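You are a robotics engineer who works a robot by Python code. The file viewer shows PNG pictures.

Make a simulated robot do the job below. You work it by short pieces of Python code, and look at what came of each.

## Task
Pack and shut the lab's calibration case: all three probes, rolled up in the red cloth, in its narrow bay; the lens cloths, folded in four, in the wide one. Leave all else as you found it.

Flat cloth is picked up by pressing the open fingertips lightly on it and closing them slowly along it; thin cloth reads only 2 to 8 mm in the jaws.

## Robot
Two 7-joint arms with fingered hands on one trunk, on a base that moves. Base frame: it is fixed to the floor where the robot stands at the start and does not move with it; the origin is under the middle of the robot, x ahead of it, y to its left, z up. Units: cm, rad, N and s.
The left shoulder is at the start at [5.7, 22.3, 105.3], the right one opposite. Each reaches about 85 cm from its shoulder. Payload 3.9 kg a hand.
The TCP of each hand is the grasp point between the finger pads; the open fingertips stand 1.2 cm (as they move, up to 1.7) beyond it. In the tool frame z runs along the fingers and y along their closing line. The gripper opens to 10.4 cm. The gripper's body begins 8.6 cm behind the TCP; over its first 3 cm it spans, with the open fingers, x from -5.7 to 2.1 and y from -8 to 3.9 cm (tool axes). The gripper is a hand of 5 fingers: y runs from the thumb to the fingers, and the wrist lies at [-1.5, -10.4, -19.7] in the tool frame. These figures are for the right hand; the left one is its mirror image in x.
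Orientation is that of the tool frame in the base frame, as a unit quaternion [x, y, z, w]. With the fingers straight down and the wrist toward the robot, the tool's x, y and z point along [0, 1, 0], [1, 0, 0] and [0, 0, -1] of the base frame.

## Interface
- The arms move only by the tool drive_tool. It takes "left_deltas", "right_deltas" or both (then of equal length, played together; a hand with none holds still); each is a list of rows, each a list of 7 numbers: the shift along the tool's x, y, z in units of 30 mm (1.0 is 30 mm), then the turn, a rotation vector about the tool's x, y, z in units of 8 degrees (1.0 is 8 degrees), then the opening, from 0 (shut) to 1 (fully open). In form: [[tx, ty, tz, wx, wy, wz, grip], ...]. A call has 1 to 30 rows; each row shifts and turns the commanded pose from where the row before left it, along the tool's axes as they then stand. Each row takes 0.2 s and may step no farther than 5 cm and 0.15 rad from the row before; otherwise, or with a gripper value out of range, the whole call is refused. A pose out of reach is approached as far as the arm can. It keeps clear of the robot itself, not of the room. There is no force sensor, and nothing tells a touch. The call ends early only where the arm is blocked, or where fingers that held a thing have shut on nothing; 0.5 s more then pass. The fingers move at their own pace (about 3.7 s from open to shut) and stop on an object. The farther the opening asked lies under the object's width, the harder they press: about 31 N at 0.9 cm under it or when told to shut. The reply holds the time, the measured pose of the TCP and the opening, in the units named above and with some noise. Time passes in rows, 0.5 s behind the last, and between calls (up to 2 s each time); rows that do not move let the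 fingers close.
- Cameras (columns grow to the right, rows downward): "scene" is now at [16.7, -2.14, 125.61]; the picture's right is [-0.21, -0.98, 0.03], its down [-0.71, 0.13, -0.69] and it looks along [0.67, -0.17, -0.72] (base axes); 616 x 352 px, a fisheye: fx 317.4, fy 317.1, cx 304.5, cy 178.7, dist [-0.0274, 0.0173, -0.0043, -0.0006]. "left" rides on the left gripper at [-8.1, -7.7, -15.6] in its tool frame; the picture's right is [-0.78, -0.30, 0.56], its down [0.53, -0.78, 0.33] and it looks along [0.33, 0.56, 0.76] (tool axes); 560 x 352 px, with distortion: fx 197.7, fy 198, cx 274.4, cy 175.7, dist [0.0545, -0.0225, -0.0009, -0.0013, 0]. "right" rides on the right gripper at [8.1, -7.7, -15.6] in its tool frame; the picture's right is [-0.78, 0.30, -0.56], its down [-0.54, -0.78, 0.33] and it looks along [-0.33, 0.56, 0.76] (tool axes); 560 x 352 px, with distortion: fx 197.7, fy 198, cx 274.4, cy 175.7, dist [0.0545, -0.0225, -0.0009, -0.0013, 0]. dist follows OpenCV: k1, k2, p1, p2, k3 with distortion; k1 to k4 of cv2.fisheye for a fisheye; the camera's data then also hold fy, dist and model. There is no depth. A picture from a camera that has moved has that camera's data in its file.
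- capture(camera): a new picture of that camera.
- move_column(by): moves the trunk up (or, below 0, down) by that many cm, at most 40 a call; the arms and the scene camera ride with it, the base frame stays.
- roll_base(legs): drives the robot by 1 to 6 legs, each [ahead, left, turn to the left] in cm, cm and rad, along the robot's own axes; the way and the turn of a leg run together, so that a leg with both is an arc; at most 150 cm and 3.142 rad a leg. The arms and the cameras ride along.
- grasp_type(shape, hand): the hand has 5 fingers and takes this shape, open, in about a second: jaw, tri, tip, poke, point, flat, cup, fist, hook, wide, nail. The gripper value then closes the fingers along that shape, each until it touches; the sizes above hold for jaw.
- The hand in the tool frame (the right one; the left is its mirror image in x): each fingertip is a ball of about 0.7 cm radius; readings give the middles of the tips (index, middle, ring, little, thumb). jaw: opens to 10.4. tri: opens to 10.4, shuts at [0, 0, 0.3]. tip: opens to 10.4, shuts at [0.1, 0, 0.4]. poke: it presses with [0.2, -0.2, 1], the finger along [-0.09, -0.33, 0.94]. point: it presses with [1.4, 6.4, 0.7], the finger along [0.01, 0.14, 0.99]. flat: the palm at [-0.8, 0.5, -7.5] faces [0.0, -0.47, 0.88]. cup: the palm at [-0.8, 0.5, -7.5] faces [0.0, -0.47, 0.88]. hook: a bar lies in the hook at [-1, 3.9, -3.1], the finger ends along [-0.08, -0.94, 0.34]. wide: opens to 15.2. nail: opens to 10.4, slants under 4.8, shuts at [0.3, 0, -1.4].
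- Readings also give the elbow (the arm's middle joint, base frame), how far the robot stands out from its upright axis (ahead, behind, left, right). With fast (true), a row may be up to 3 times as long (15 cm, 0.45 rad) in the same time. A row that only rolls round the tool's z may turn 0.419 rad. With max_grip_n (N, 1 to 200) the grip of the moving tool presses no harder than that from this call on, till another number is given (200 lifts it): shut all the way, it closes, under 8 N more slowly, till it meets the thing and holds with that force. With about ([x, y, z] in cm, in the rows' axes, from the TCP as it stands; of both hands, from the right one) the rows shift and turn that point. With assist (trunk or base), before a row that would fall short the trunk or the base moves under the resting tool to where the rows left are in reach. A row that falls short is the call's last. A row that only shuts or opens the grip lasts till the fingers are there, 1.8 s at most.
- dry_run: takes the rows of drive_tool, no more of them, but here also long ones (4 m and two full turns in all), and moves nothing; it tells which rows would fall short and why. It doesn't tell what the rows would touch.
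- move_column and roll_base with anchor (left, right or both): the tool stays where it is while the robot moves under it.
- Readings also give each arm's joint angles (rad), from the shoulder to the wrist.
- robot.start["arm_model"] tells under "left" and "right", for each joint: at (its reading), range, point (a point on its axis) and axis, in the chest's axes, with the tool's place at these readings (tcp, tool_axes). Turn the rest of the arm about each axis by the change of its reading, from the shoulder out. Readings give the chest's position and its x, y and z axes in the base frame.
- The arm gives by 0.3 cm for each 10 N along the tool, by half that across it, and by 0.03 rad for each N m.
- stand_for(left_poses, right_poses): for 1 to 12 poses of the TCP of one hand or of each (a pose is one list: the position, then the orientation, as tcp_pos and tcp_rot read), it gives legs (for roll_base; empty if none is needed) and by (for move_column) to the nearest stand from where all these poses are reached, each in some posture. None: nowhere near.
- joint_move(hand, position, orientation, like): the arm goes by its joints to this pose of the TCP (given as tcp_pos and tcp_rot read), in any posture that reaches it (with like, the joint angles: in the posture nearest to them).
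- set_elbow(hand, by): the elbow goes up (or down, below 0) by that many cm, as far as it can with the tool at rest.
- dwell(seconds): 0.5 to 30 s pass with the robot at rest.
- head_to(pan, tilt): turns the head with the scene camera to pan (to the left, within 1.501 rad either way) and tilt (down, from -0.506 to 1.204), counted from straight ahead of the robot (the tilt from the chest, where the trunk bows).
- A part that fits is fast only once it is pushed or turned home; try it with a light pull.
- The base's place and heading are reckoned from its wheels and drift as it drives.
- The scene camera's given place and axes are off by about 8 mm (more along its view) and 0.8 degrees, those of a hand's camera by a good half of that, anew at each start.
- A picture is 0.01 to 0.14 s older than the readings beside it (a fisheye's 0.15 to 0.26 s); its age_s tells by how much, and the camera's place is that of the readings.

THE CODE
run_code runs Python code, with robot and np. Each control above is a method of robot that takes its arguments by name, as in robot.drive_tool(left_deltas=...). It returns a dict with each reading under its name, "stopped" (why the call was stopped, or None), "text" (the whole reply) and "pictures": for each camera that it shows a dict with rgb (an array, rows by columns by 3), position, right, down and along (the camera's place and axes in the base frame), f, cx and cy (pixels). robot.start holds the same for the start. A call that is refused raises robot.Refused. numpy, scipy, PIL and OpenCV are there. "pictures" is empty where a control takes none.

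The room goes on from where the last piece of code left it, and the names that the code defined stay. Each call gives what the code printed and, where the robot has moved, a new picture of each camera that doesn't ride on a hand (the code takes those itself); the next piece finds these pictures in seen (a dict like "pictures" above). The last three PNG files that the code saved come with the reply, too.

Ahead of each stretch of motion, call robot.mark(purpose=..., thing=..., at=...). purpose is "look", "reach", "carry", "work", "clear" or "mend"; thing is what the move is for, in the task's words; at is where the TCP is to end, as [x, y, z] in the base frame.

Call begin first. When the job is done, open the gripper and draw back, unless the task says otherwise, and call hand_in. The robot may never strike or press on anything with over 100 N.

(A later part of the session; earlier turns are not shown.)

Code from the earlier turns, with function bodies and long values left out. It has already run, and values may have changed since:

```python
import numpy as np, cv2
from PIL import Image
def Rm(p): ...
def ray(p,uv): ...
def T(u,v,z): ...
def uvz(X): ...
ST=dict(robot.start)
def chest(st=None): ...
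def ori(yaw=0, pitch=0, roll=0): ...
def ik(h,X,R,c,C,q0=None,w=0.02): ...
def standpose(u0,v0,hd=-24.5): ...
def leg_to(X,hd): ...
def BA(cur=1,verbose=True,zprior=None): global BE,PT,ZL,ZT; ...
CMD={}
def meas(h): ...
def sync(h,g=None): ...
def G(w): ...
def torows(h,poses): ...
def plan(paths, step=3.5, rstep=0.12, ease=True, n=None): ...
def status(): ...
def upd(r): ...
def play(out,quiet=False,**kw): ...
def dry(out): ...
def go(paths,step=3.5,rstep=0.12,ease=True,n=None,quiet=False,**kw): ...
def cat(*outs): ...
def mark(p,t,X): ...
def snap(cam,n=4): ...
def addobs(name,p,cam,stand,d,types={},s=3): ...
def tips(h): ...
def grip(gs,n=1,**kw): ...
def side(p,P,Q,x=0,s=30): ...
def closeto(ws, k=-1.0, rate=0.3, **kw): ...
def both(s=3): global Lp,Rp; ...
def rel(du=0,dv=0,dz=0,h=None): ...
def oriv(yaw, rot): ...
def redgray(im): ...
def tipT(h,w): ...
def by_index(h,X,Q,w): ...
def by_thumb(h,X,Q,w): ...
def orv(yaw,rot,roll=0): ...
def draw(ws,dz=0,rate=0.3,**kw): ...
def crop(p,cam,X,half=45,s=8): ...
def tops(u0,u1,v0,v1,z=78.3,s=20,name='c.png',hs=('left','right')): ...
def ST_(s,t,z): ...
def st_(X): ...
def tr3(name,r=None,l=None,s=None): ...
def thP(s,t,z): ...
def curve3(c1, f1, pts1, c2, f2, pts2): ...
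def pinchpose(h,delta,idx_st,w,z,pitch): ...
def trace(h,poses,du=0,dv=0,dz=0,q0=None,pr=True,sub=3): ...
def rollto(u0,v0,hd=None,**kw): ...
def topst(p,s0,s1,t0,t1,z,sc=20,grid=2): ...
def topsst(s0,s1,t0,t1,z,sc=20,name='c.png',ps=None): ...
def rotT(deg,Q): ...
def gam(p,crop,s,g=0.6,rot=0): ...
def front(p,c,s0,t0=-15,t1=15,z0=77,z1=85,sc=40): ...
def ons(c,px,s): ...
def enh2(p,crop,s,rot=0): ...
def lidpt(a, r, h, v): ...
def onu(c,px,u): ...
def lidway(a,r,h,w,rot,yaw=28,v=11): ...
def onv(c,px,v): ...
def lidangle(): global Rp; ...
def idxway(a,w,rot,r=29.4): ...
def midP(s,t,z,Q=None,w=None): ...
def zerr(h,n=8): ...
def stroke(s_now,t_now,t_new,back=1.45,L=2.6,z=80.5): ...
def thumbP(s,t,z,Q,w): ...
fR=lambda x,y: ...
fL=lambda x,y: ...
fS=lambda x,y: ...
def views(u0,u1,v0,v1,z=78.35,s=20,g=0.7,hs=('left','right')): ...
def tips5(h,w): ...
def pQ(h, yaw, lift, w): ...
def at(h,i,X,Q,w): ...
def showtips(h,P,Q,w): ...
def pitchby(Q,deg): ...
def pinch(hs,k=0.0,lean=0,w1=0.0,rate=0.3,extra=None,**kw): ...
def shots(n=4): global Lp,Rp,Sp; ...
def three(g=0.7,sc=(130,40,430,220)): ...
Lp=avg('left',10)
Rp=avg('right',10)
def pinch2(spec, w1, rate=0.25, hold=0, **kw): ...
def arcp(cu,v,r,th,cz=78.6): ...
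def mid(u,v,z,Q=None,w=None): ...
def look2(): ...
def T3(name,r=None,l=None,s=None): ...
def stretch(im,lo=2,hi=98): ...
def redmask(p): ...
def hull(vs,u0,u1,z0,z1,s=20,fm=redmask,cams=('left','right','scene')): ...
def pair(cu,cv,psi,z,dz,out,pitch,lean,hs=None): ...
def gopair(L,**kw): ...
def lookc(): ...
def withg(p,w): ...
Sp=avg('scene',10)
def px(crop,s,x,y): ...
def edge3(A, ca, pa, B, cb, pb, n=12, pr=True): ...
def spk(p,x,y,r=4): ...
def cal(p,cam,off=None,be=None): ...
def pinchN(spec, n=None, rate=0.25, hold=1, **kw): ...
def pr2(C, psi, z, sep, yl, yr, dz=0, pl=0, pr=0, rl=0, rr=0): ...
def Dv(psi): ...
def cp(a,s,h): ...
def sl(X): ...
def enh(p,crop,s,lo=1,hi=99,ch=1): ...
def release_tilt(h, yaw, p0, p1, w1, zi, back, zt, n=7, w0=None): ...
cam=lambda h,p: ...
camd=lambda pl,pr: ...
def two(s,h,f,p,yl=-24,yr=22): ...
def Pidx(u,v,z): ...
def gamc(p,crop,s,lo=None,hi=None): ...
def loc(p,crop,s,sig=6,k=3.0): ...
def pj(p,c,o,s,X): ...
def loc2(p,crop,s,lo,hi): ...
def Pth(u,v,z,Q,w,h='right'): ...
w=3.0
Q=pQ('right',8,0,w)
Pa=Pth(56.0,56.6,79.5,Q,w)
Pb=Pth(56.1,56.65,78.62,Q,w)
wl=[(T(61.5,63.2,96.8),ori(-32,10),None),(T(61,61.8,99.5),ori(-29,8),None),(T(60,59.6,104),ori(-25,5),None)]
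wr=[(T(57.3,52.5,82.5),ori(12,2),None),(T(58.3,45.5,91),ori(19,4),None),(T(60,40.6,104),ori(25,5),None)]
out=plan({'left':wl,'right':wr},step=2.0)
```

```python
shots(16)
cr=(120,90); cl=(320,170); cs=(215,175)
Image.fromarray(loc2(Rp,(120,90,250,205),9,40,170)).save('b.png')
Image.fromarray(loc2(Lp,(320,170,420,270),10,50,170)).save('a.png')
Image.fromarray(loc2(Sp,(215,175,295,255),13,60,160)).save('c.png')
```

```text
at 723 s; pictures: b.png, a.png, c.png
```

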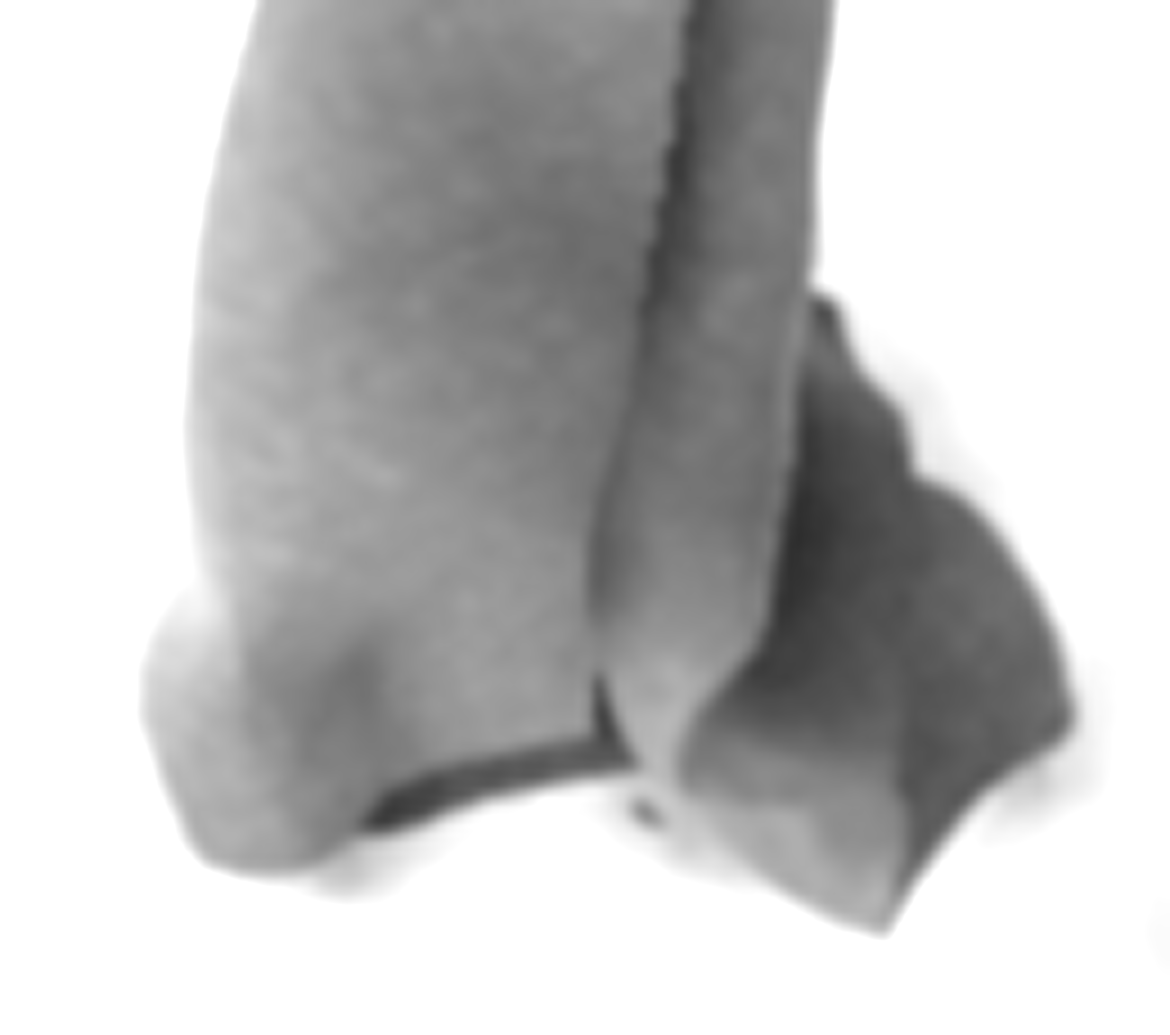

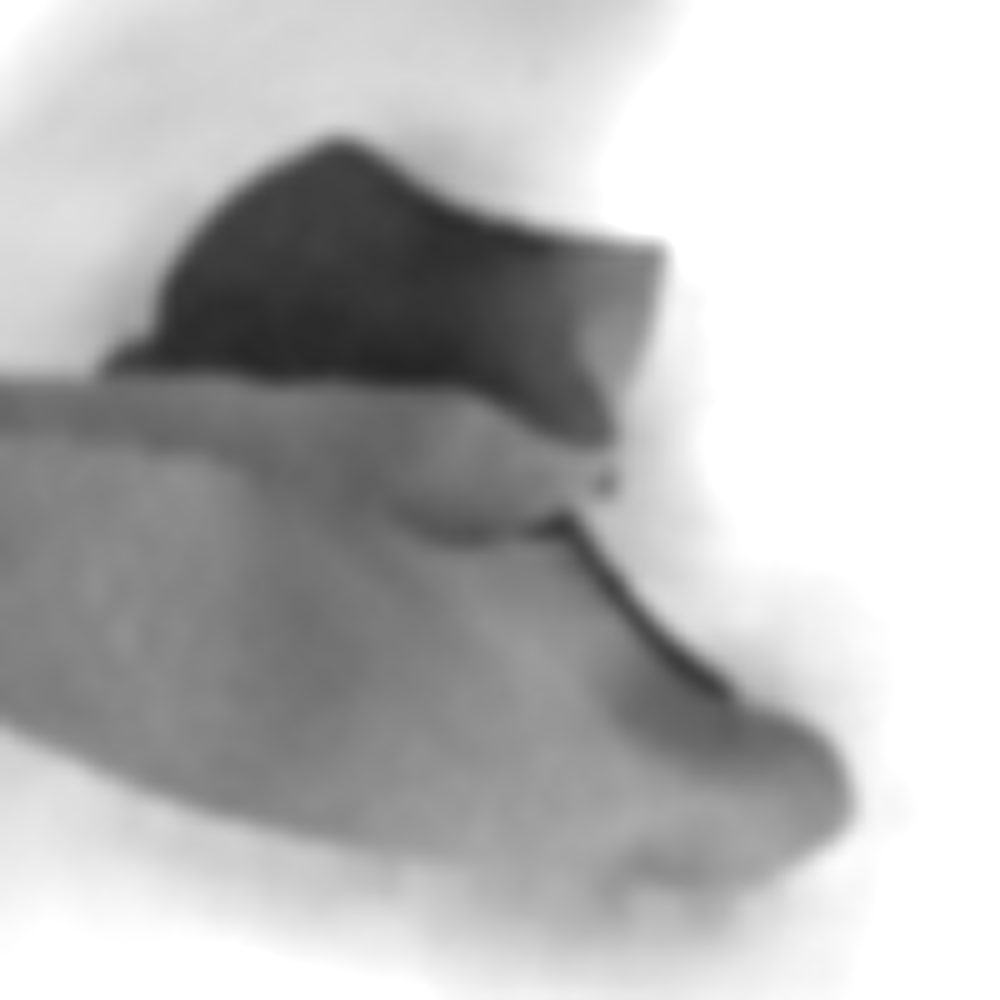

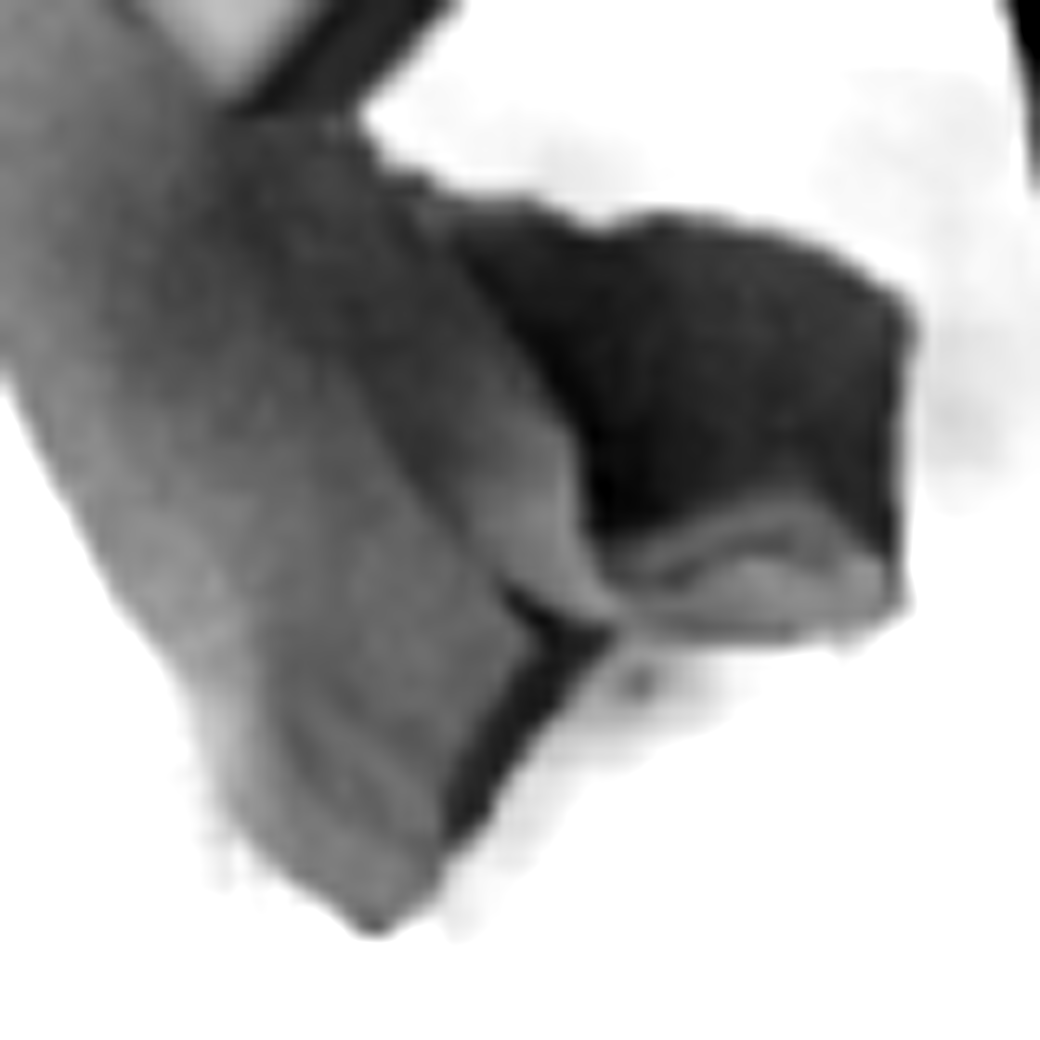

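```python
C_=T3('C',r=px(cr,9,592,736),s=px(cs,13,541,636),l=px(cl,10,552,532))
T3('C rs',r=px(cr,9,592,736),s=px(cs,13,541,636))
T3('under edge at lobe',r=px(cr,9,635,770),s=px(cs,13,615,632),l=px(cl,10,572,510))
T3('under edge near tip',r=px(cr,9,360,835),s=px(cs,13,450,855),l=px(cl,10,740,697))
T3('tip',r=px(cr,9,215,862),s=px(cs,13,375,938),l=px(cl,10,855,810))
T3('lobe top',r=px(cr,9,750,660),s=px(cs,13,575,440),l=px(cl,10,465,388))
T3('D',r=px(cr,9,886,936),s=px(cs,13,908,605),l=px(cl,10,668,246))
print('flap bottom edge')
e=edge3(Rp,'right',[px(cr,9,*q) for q in((592,736),(500,755),(420,778),(380,800))],Sp,'scene',[px(cs,13,*q) for q in((541,636),(500,690),(465,745),(440,810))],n=4)
print('A-C edge')
e=edge3(Rp,'right',[px(cr,9,*q) for q in((592,736),(590,600),(600,490),(630,400),(650,250),(675,100),(690,0))],Sp,'scene',[px(cs,13,*q) for q in((541,636),(500,590),(440,510),(380,420),(320,340),(250,220),(200,110),(100,0))],n=8)
```

```text
C [59.81 55.79 79.72] [0.5, 0.8, 0.6]
C rs [59.6  55.76 79.97] [0.6, 0.4]
under edge at lobe [60.16 55.07 79.18] [0.2, 1.1, 0.9]
under edge near tip [56.72 56.57 78.72] [0.5, 1.7, 1.5]
tip [54.84 57.16 79.32] [1.8, 1.2, 1.6]
lobe top [60.69 54.93 83.1 ] [1.3, 1.2, 0.9]
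D [60.92 50.69 79.6 ] [0.9, 0.3, 0.4]
flap bottom edge
    [59.6 55.8 80. ] [0.6, 0.4] 0.0
    [58.5 56.  80.4] [0.0, 0.0] 0.25
    [57.5 56.3 80.4] [0.0, 0.0] 0.55
    [56.5 56.4 80.7] [0.0, 0.0] 0.81
A-C edge
    [59.6 55.8 80. ] [0.6, 0.4] 0.0
    [60.7 57.  80.1] [0.0, 0.0] 0.13
    [60.7 57.7 82.4] [0.0, 0.0] 0.29
    [63.  59.2 81.1] [0.0, 0.0] 0.4
    [64.3 60.3 81.6] [0.1, 0.0] 0.53
    [64.  60.6 84. ] [0.0, 0.0] 0.68
    [63.  60.5 86.9] [0.1, 0.0] 0.81
    [66.2 62.7 85.1] [0.1, 0.1] 0.94
at 723 s; pictures: none, as the robot has not moved
```

```python
c_now,C_now=chest()
w=3.6; Q=ori(88,34)
wl=[(T(61.3,66.5,95),ori(-32,10),None),(T(61.5,70.5,89.3),ori(-35,12),None)]
wr=[(T(57.8,47.5,87.5),ori(54,20),G(2.2)),(Pth(57,49.5,82.2,Q,w),Q,G(w))]
print(trace('left',[tuple(CMD['left'][:2])]+[p[:2] for p in wl],pr=False),trace('right',[tuple(CMD['right'][:2])]+[p[:2] for p in wr]+[(Pth(58,57,79.4,ori(88,40),w),ori(88,40))],pr=True),[camd(a,b) for a,b in zip(wl,wr)])
P=wr[-1][0]; print('cam',uvz(P+Q@np.array([8.1,-7.7,-15.6])).round(1),'wrist',uvz(P+Q@np.array([-1.5,-10.4,-19.7])).round(1))
Q2=ori(88,40); P=Pth(58,57,79.4,Q2,w); print('cam',uvz(P+Q2@np.array([8.1,-7.7,-15.6])).round(1),'wrist',uvz(P+Q2@np.array([-1.5,-10.4,-19.7])).round(1))
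```

```text
right [58. 46. 90.] [ 1.64  0.3  -1.36  1.9   0.87 -1.54  1.22] err 0.00
   right [58. 48. 88.] [ 1.5   0.54 -1.4   1.99  0.86 -0.83  0.67] err 0.00
   right [57. 51. 84.] [ 1.19  0.43 -1.15  1.61  1.86 -0.7  -0.82] err 0.00
   right [58. 59. 81.] [ 1.1   0.22 -1.12  1.4   1.89 -0.64 -1.01] err 0.00
(np.float64(0.0), np.float64(0.53)) (np.float64(0.01), np.float64(0.47)) [25.3, 35.0]
cam [48.4 36.7 92.5] wrist [57.9 31.8 94.4]
cam [49.4 43.2 88.3] wrist [58.8 38.1 89.7]
at 723 s; pictures: none, as the robot has not moved
```

```python
mark('mend','grey lens cloth',T(58,58,81))
ok=go({'left':wl,'right':wr},step=2.2,rstep=0.12)
shots(4); shots(12)
cr=(170,100); cl=(300,90); cs=(195,160)
Image.fromarray(loc2(Rp,(170,100,330,260),7,30,170)).save('b.png')
Image.fromarray(loc2(Lp,(300,90,480,250),6,40,170)).save('a.png')
Image.fromarray(loc2(Sp,(175,160,315,270),8,60,160)).save('c.png')
```

```text
left at [61.52 70.56 89.29] err [ 0.02  0.06 -0.01] rot [0.1 0.  0.2] w 0.0 q [ 2.12  1.3  -1.99  1.9   1.7  -0.65 -0.06] elb [ 24.  94. 109.]
right at [57.07 51.51 83.9 ] err [-0.    0.03  0.03] rot [-0.2 -0.   0. ] w 3.48 q [ 1.28  0.47 -1.29  1.62  1.98 -0.61 -0.87] elb [42.  6. 93.]
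chest [ 10.59  41.16 106.04] clock 726.1
at 726 s; pictures: scene, b.png, a.png, c.png
```

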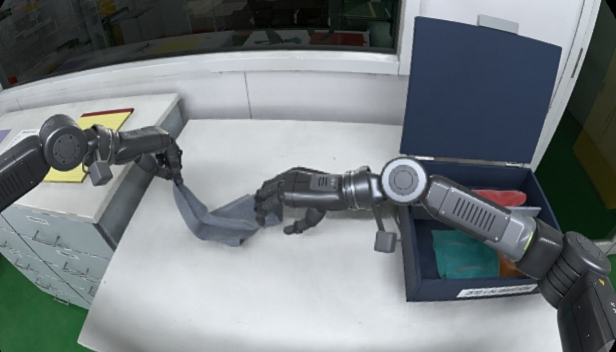

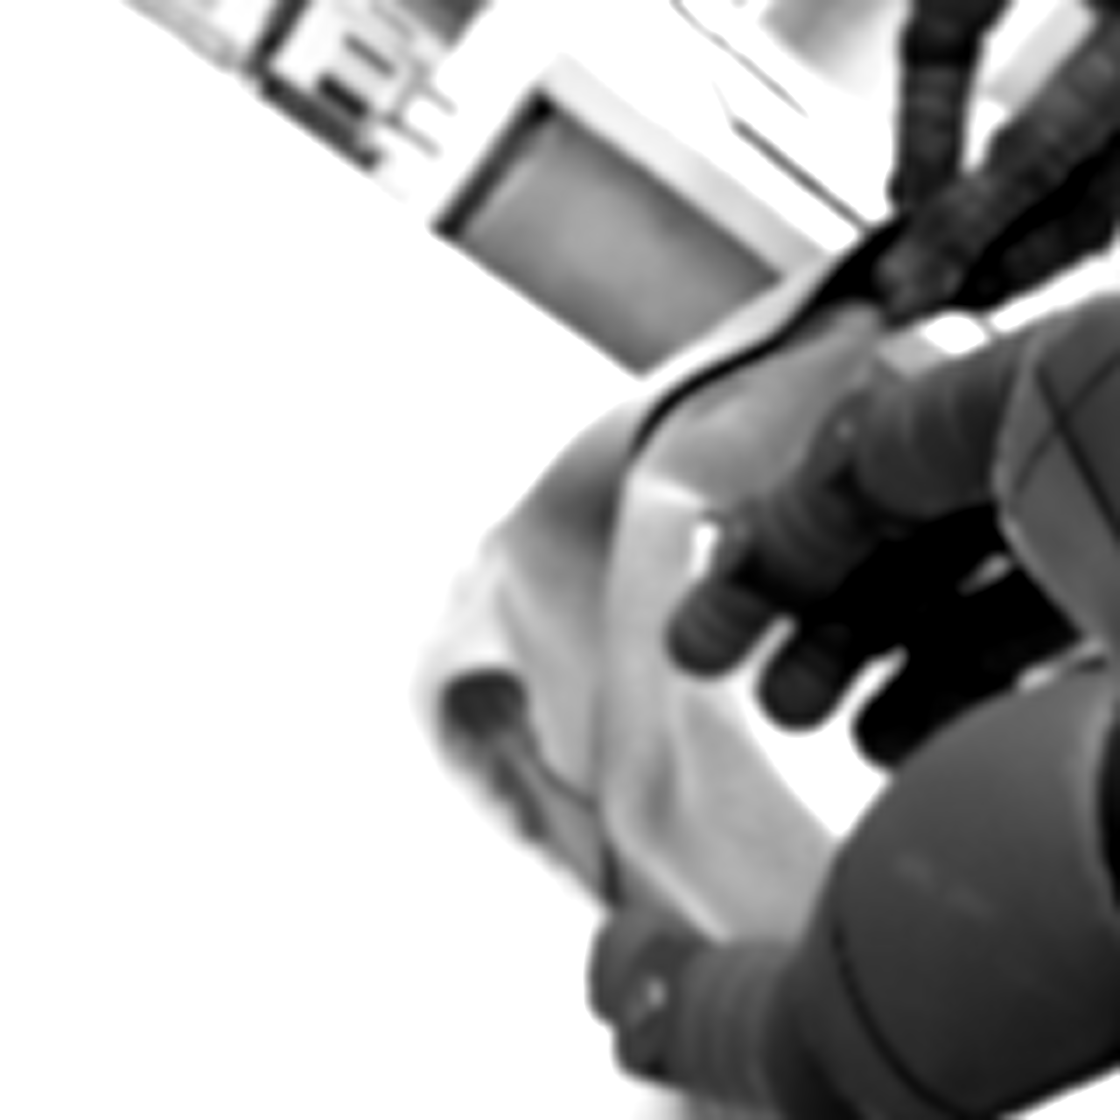

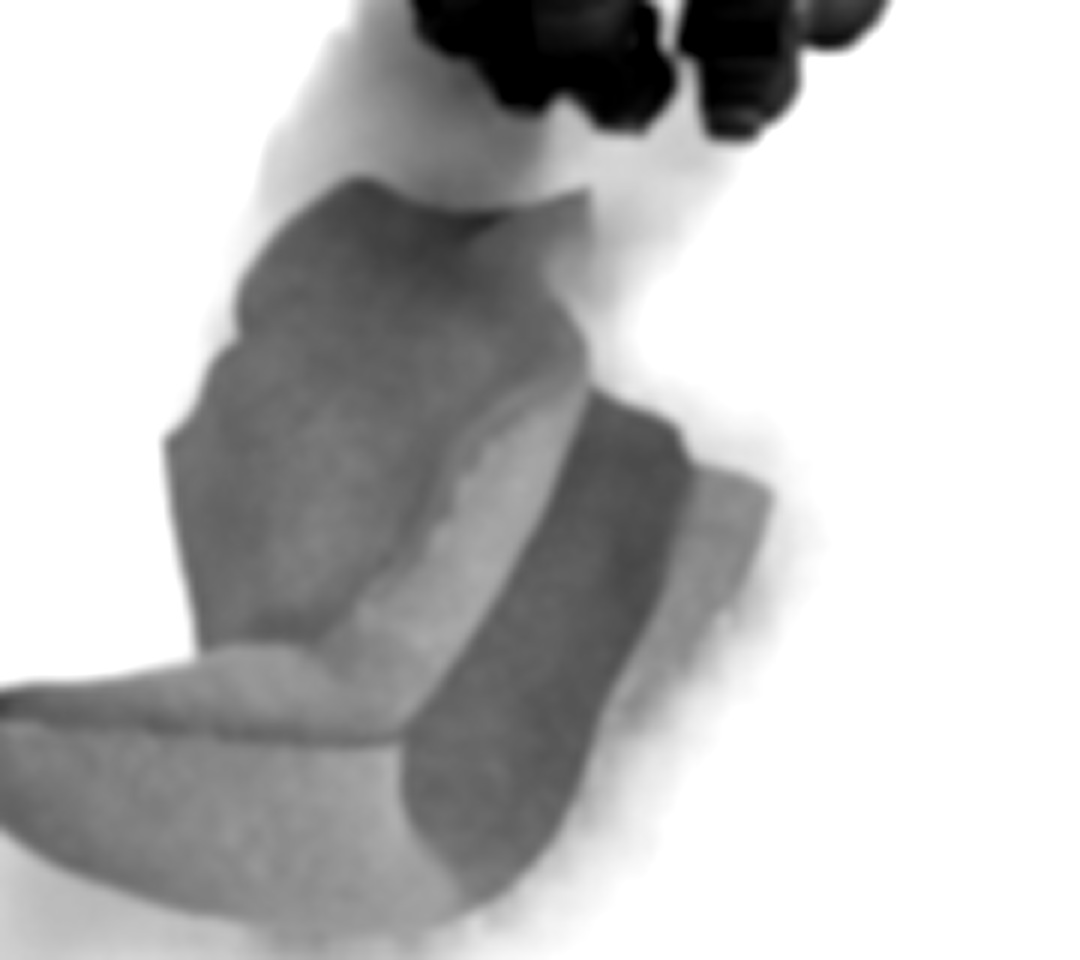

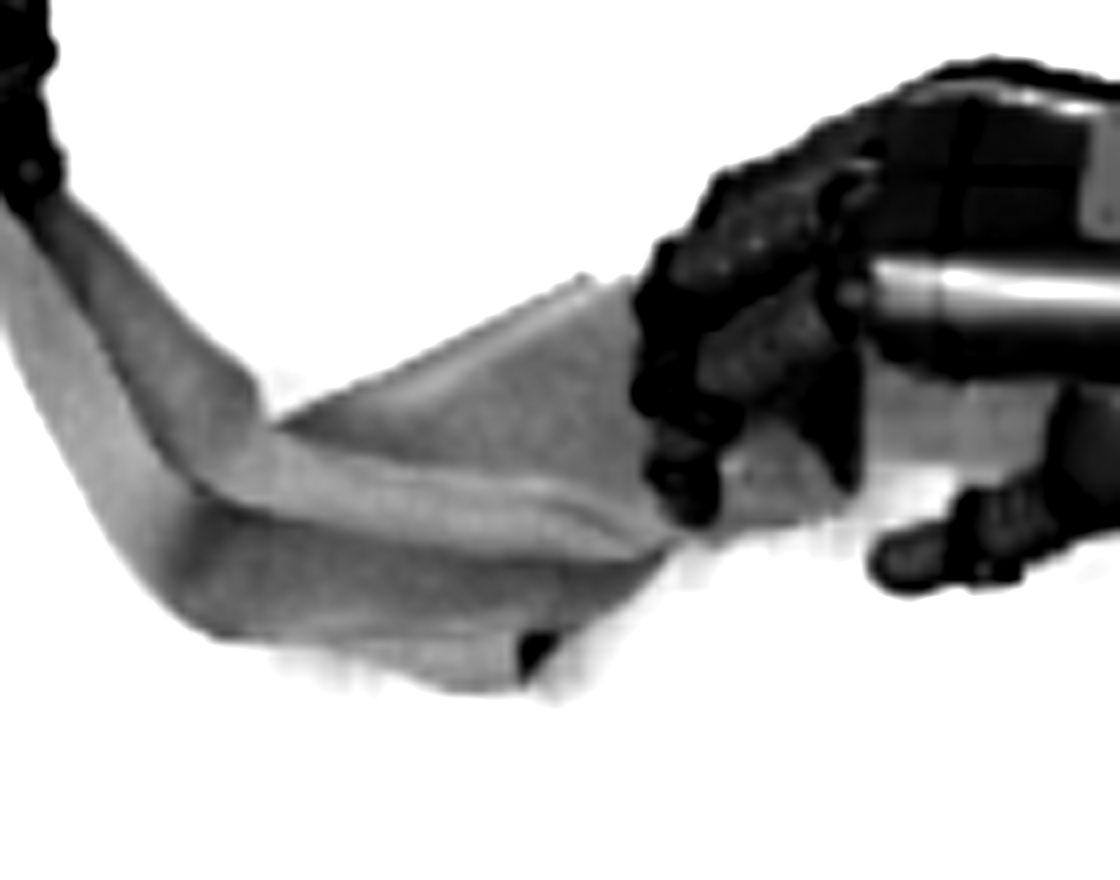

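```python
cs=(175,160)
Image.fromarray(loc2(Rp,(222,170,272,235),16,40,180)).save('b.png')
Image.fromarray(loc2(Sp,(215,210,275,255),16,50,170)).save('c.png')
T3('mouth near',r=px(cr,7,435,705),l=px(cl,6,775,492),s=px(cs,8,522,688))
T3('mouth top',r=px(cr,7,505,670),l=px(cl,6,695,465),s=px(cs,8,525,635))
T3('C',r=px(cr,7,595,805),s=px(cs,8,620,565))
T3('under edge',r=px(cr,7,608,905),s=px(cs,8,672,548),l=px(cl,6,590,385))
T3('under edge2',r=px(cr,7,535,835),l=px(cl,6,678,428))
R_=cal(Rp,'right')
for q in((480,705),(525,690),(545,775),(595,805),(440,730)):
    d=ray(R_,px(cr,7,*q)); print(q,[uvz(R_['position']+d*(v-uvz(R_['position'])[1])/uvz(d)[1]).round(1).tolist() for v in(57,58,59)])
```

```text
mouth near [55.15 57.93 78.89] [2.0, 2.4, 1.7]
mouth top [55.99 58.11 79.98] [0.6, 0.3, 0.6]
C [58.56 56.53 79.35] [0.5, 0.3]
under edge [59.6  55.63 78.23] [1.3, 3.3, 1.3]
under edge2 [57.63 56.29 78.22] [2.9, 3.6]
(480, 705) [[55.7, 57.0, 79.8], [56.1, 58.0, 79.1], [56.5, 59.0, 78.5]]
(525, 690) [[56.2, 57.0, 80.5], [56.6, 58.0, 79.9], [57.0, 59.0, 79.3]]
(545, 775) [[57.6, 57.0, 79.1], [58.1, 58.0, 78.5], [58.5, 59.0, 77.8]]
(595, 805) [[58.9, 57.0, 79.1], [59.4, 58.0, 78.4], [59.9, 59.0, 77.8]]
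(440, 730) [[55.5, 57.0, 78.9], [55.8, 58.0, 78.2], [56.2, 59.0, 77.6]]
at 726 s; pictures: b.png, c.png
```

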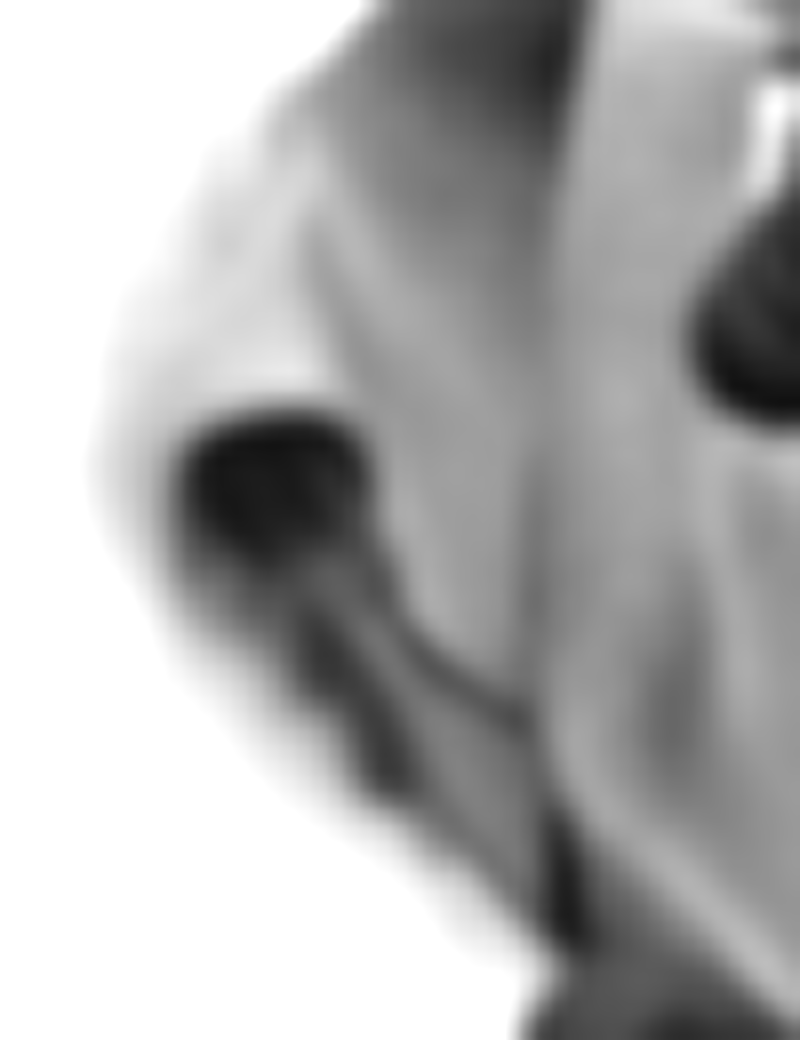

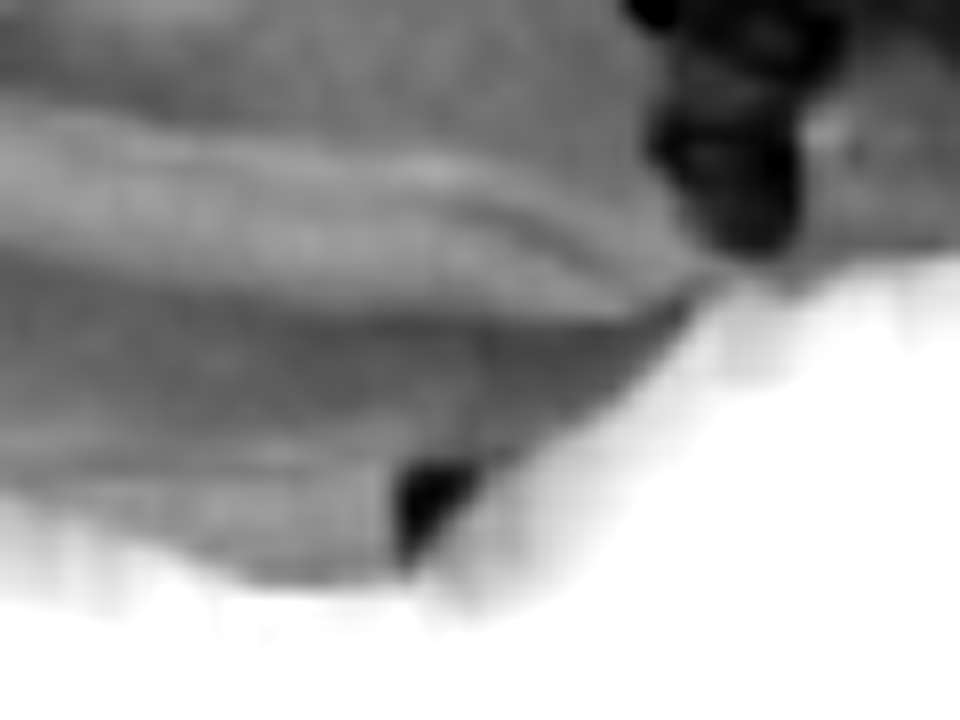

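```python
r=robot.set_elbow(hand='right',by=7); upd(r); print(r['stopped'],uvz(np.array(ST['right_elbow'])).round(1))
w=3.2; Q=ori(88,37)
way=[(Pth(56.3,53.5,80.2,ori(88,36),w),ori(88,36),G(w)),(Pth(56.15,56.3,79.2,Q,w),Q,G(w))]
for p in way: showtips('right',p[0],p[1],w)
ok=go({'right':way},step=1.5)
shots(12)
print(uvz(tips('right')).round(2))
cr=(220,190); cs=(205,195); cl=(370,130)
Image.fromarray(loc2(Rp,(220,190,310,280),12,25,170)).save('b.png')
Image.fromarray(loc2(Sp,(205,195,295,260),12,40,170)).save('c.png')
Image.fromarray(loc2(Lp,(370,120,470,220),10,20,170)).save('a.png')
```

```text
None [43.9  5.2 99.9]
right [56.36 55.26 81.83] [[55.8, 57.4, 82.9], [57.5, 57.3, 82.9], [59.2, 57.1, 83.2], [60.6, 56.5, 84.3], [56.3, 53.5, 80.2]]
right [56.21 58.03 80.86] [[55.7, 60.1, 81.9], [57.4, 60.1, 81.9], [59.0, 59.8, 82.2], [60.5, 59.2, 83.4], [56.2, 56.3, 79.2]]
left at [61.51 70.54 89.3 ] err [0.01 0.04 0.  ] rot [0.2 0.1 0.2] w 0.0 q [ 2.16  1.3  -2.03  1.91  1.7  -0.64 -0.06] elb [ 24.  94. 109.]
right at [56.19 58.07 80.84] err [-0.02  0.04 -0.02] rot [-0.1 -0.1  0. ] w 3.26 q [ 1.4   0.32 -1.57  1.51  2.35 -0.35 -1.17] elb [44. 10. 95.]
chest [ 10.6   41.16 105.99] clock 728.9
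[[55.64 60.23 82.02]
 [57.35 60.06 81.89]
 [59.08 59.92 82.16]
 [60.5  59.24 83.43]
 [56.18 56.31 79.2 ]]
at 729 s; pictures: scene, b.png, c.png, a.png
```

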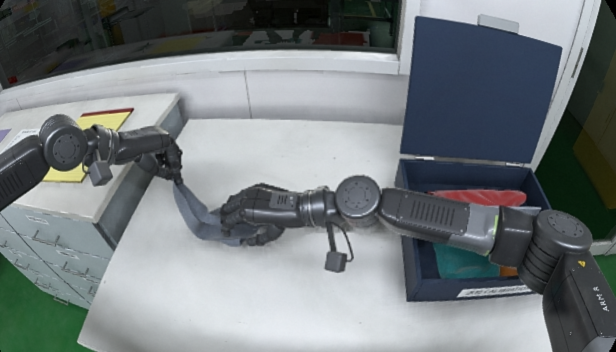

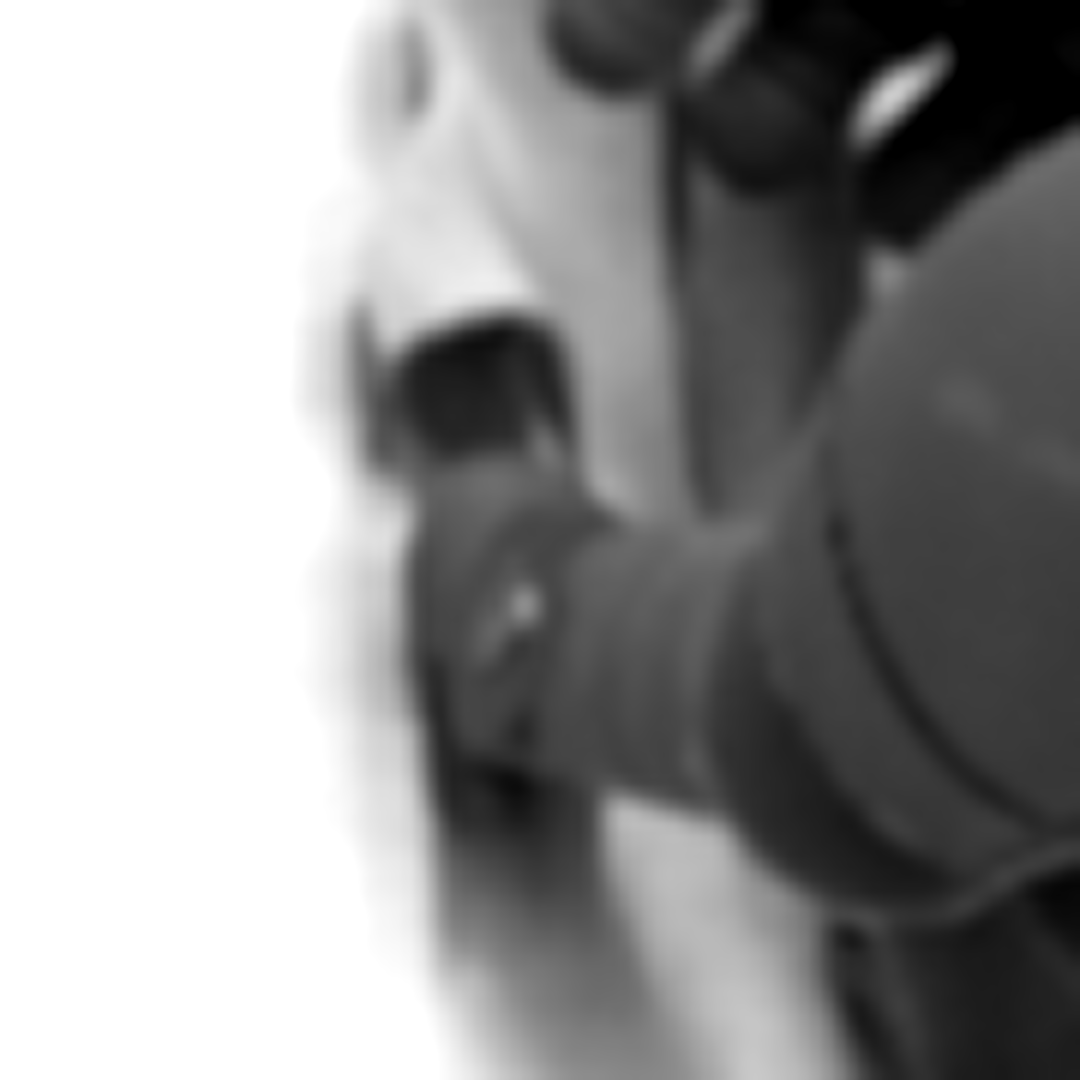

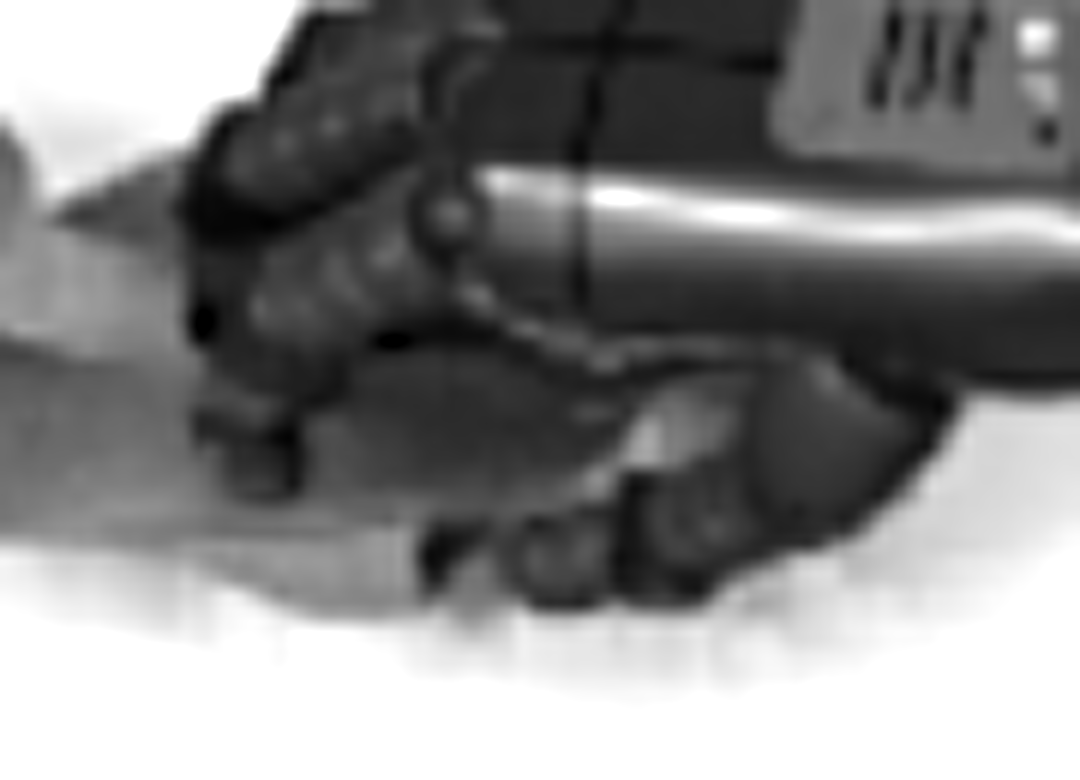

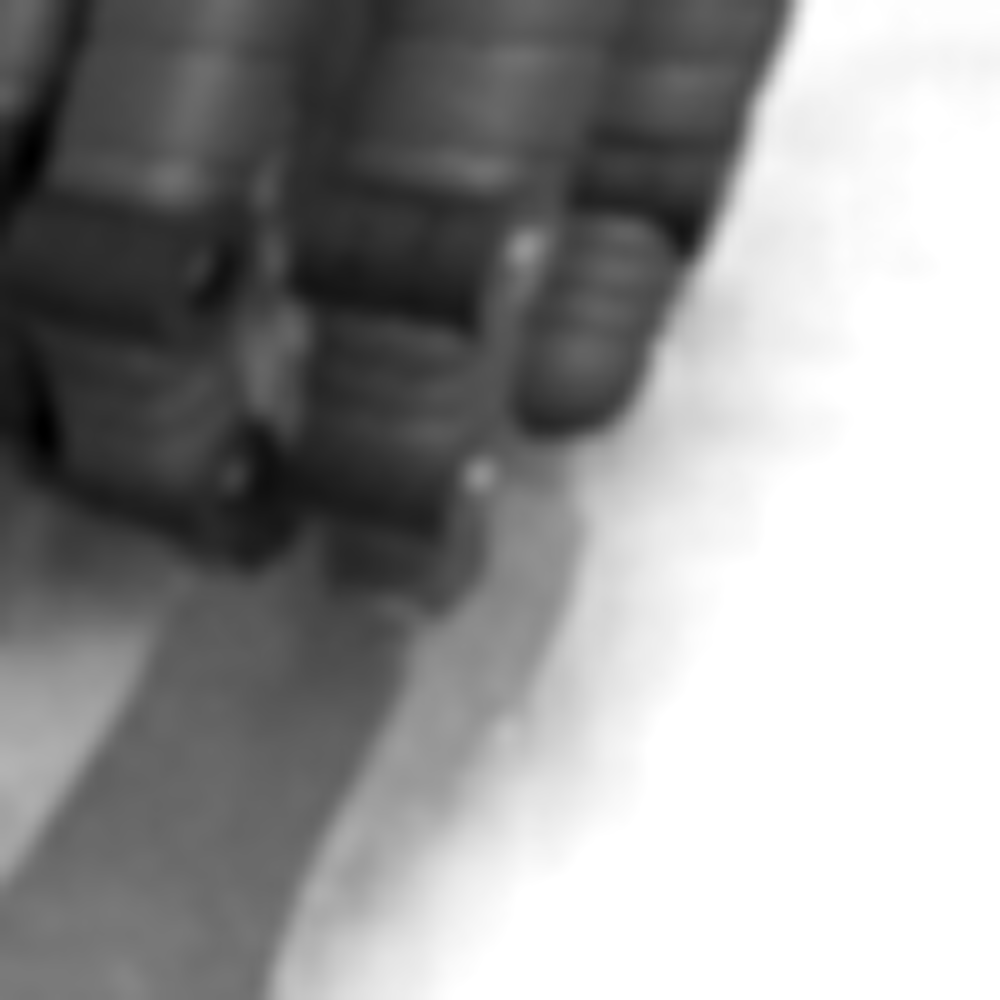

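```python
print('thumb',pj(Rp,'right',cr,12,tips('right')[4]),pj(Sp,'scene',cs,12,tips('right')[4]))
for X in((56.15,58,79.2),(56.15,58,79.0),(55.9,58,79.1),(56.4,58,79.1),(56.15,59,79.1)):
    print(X,pj(Rp,'right',cr,12,T(*X)),pj(Sp,'scene',cs,12,T(*X)))
T3('mouth centre',r=px(cr,12,480,405),s=px(cs,12,435,565))
T3('mouth top',r=px(cr,12,520,315),s=px(cs,12,420,535))
```

```text
thumb [496.0, 538.0] [556.0, 553.0]
(56.15, 58, 79.2) [480.0, 396.0] [450.0, 545.0]
(56.15, 58, 79.0) [465.0, 411.0] [452.0, 553.0]
(55.9, 58, 79.1) [449.0, 391.0] [447.0, 562.0]
(56.4, 58, 79.1) [496.0, 416.0] [454.0, 536.0]
(56.15, 59, 79.1) [465.0, 329.0] [388.0, 543.0]
mouth centre [56.18 58.24 78.9 ] [1.8, 1.0]
mouth top [55.97 58.27 79.85] [1.1, 0.6]
at 729 s; pictures: none, as the robot has not moved
```

```python
ok=go({'right':[(Pth(56.17,57.6,79.1,Q,w),Q,G(w)),(Pth(56.3,59.5,79.08,Q,w),Q,G(w))]},step=0.6,ease=False)
shots(10)
print(uvz(tips('right')).round(2))
Image.fromarray(loc2(Rp,(210,170,320,280),10,25,170)).save('b.png')
Image.fromarray(loc2(Sp,(195,195,285,260),12,40,170)).save('c.png')
Image.fromarray(loc2(Lp,(350,130,470,250),8,20,170)).save('a.png')
```

```text
left at [61.51 70.55 89.3 ] err [0.01 0.05 0.  ] rot [0.2 0.1 0.2] w 0.0 q [ 2.16  1.3  -2.03  1.91  1.7  -0.64 -0.06] elb [ 24.  94. 109.]
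right at [56.36 61.21 80.73] err [-0.   -0.02 -0.01] rot [-0.1 -0.1  0. ] w 3.26 q [ 1.4   0.23 -1.58  1.43  2.33 -0.34 -1.14] elb [45. 13. 95.]
chest [ 10.61  41.19 105.99] clock 730.7
[[55.81 63.37 81.91]
 [57.52 63.2  81.78]
 [59.25 63.07 82.05]
 [60.67 62.39 83.32]
 [56.35 59.46 79.09]]
at 731 s; pictures: scene, b.png, c.png, a.png
```

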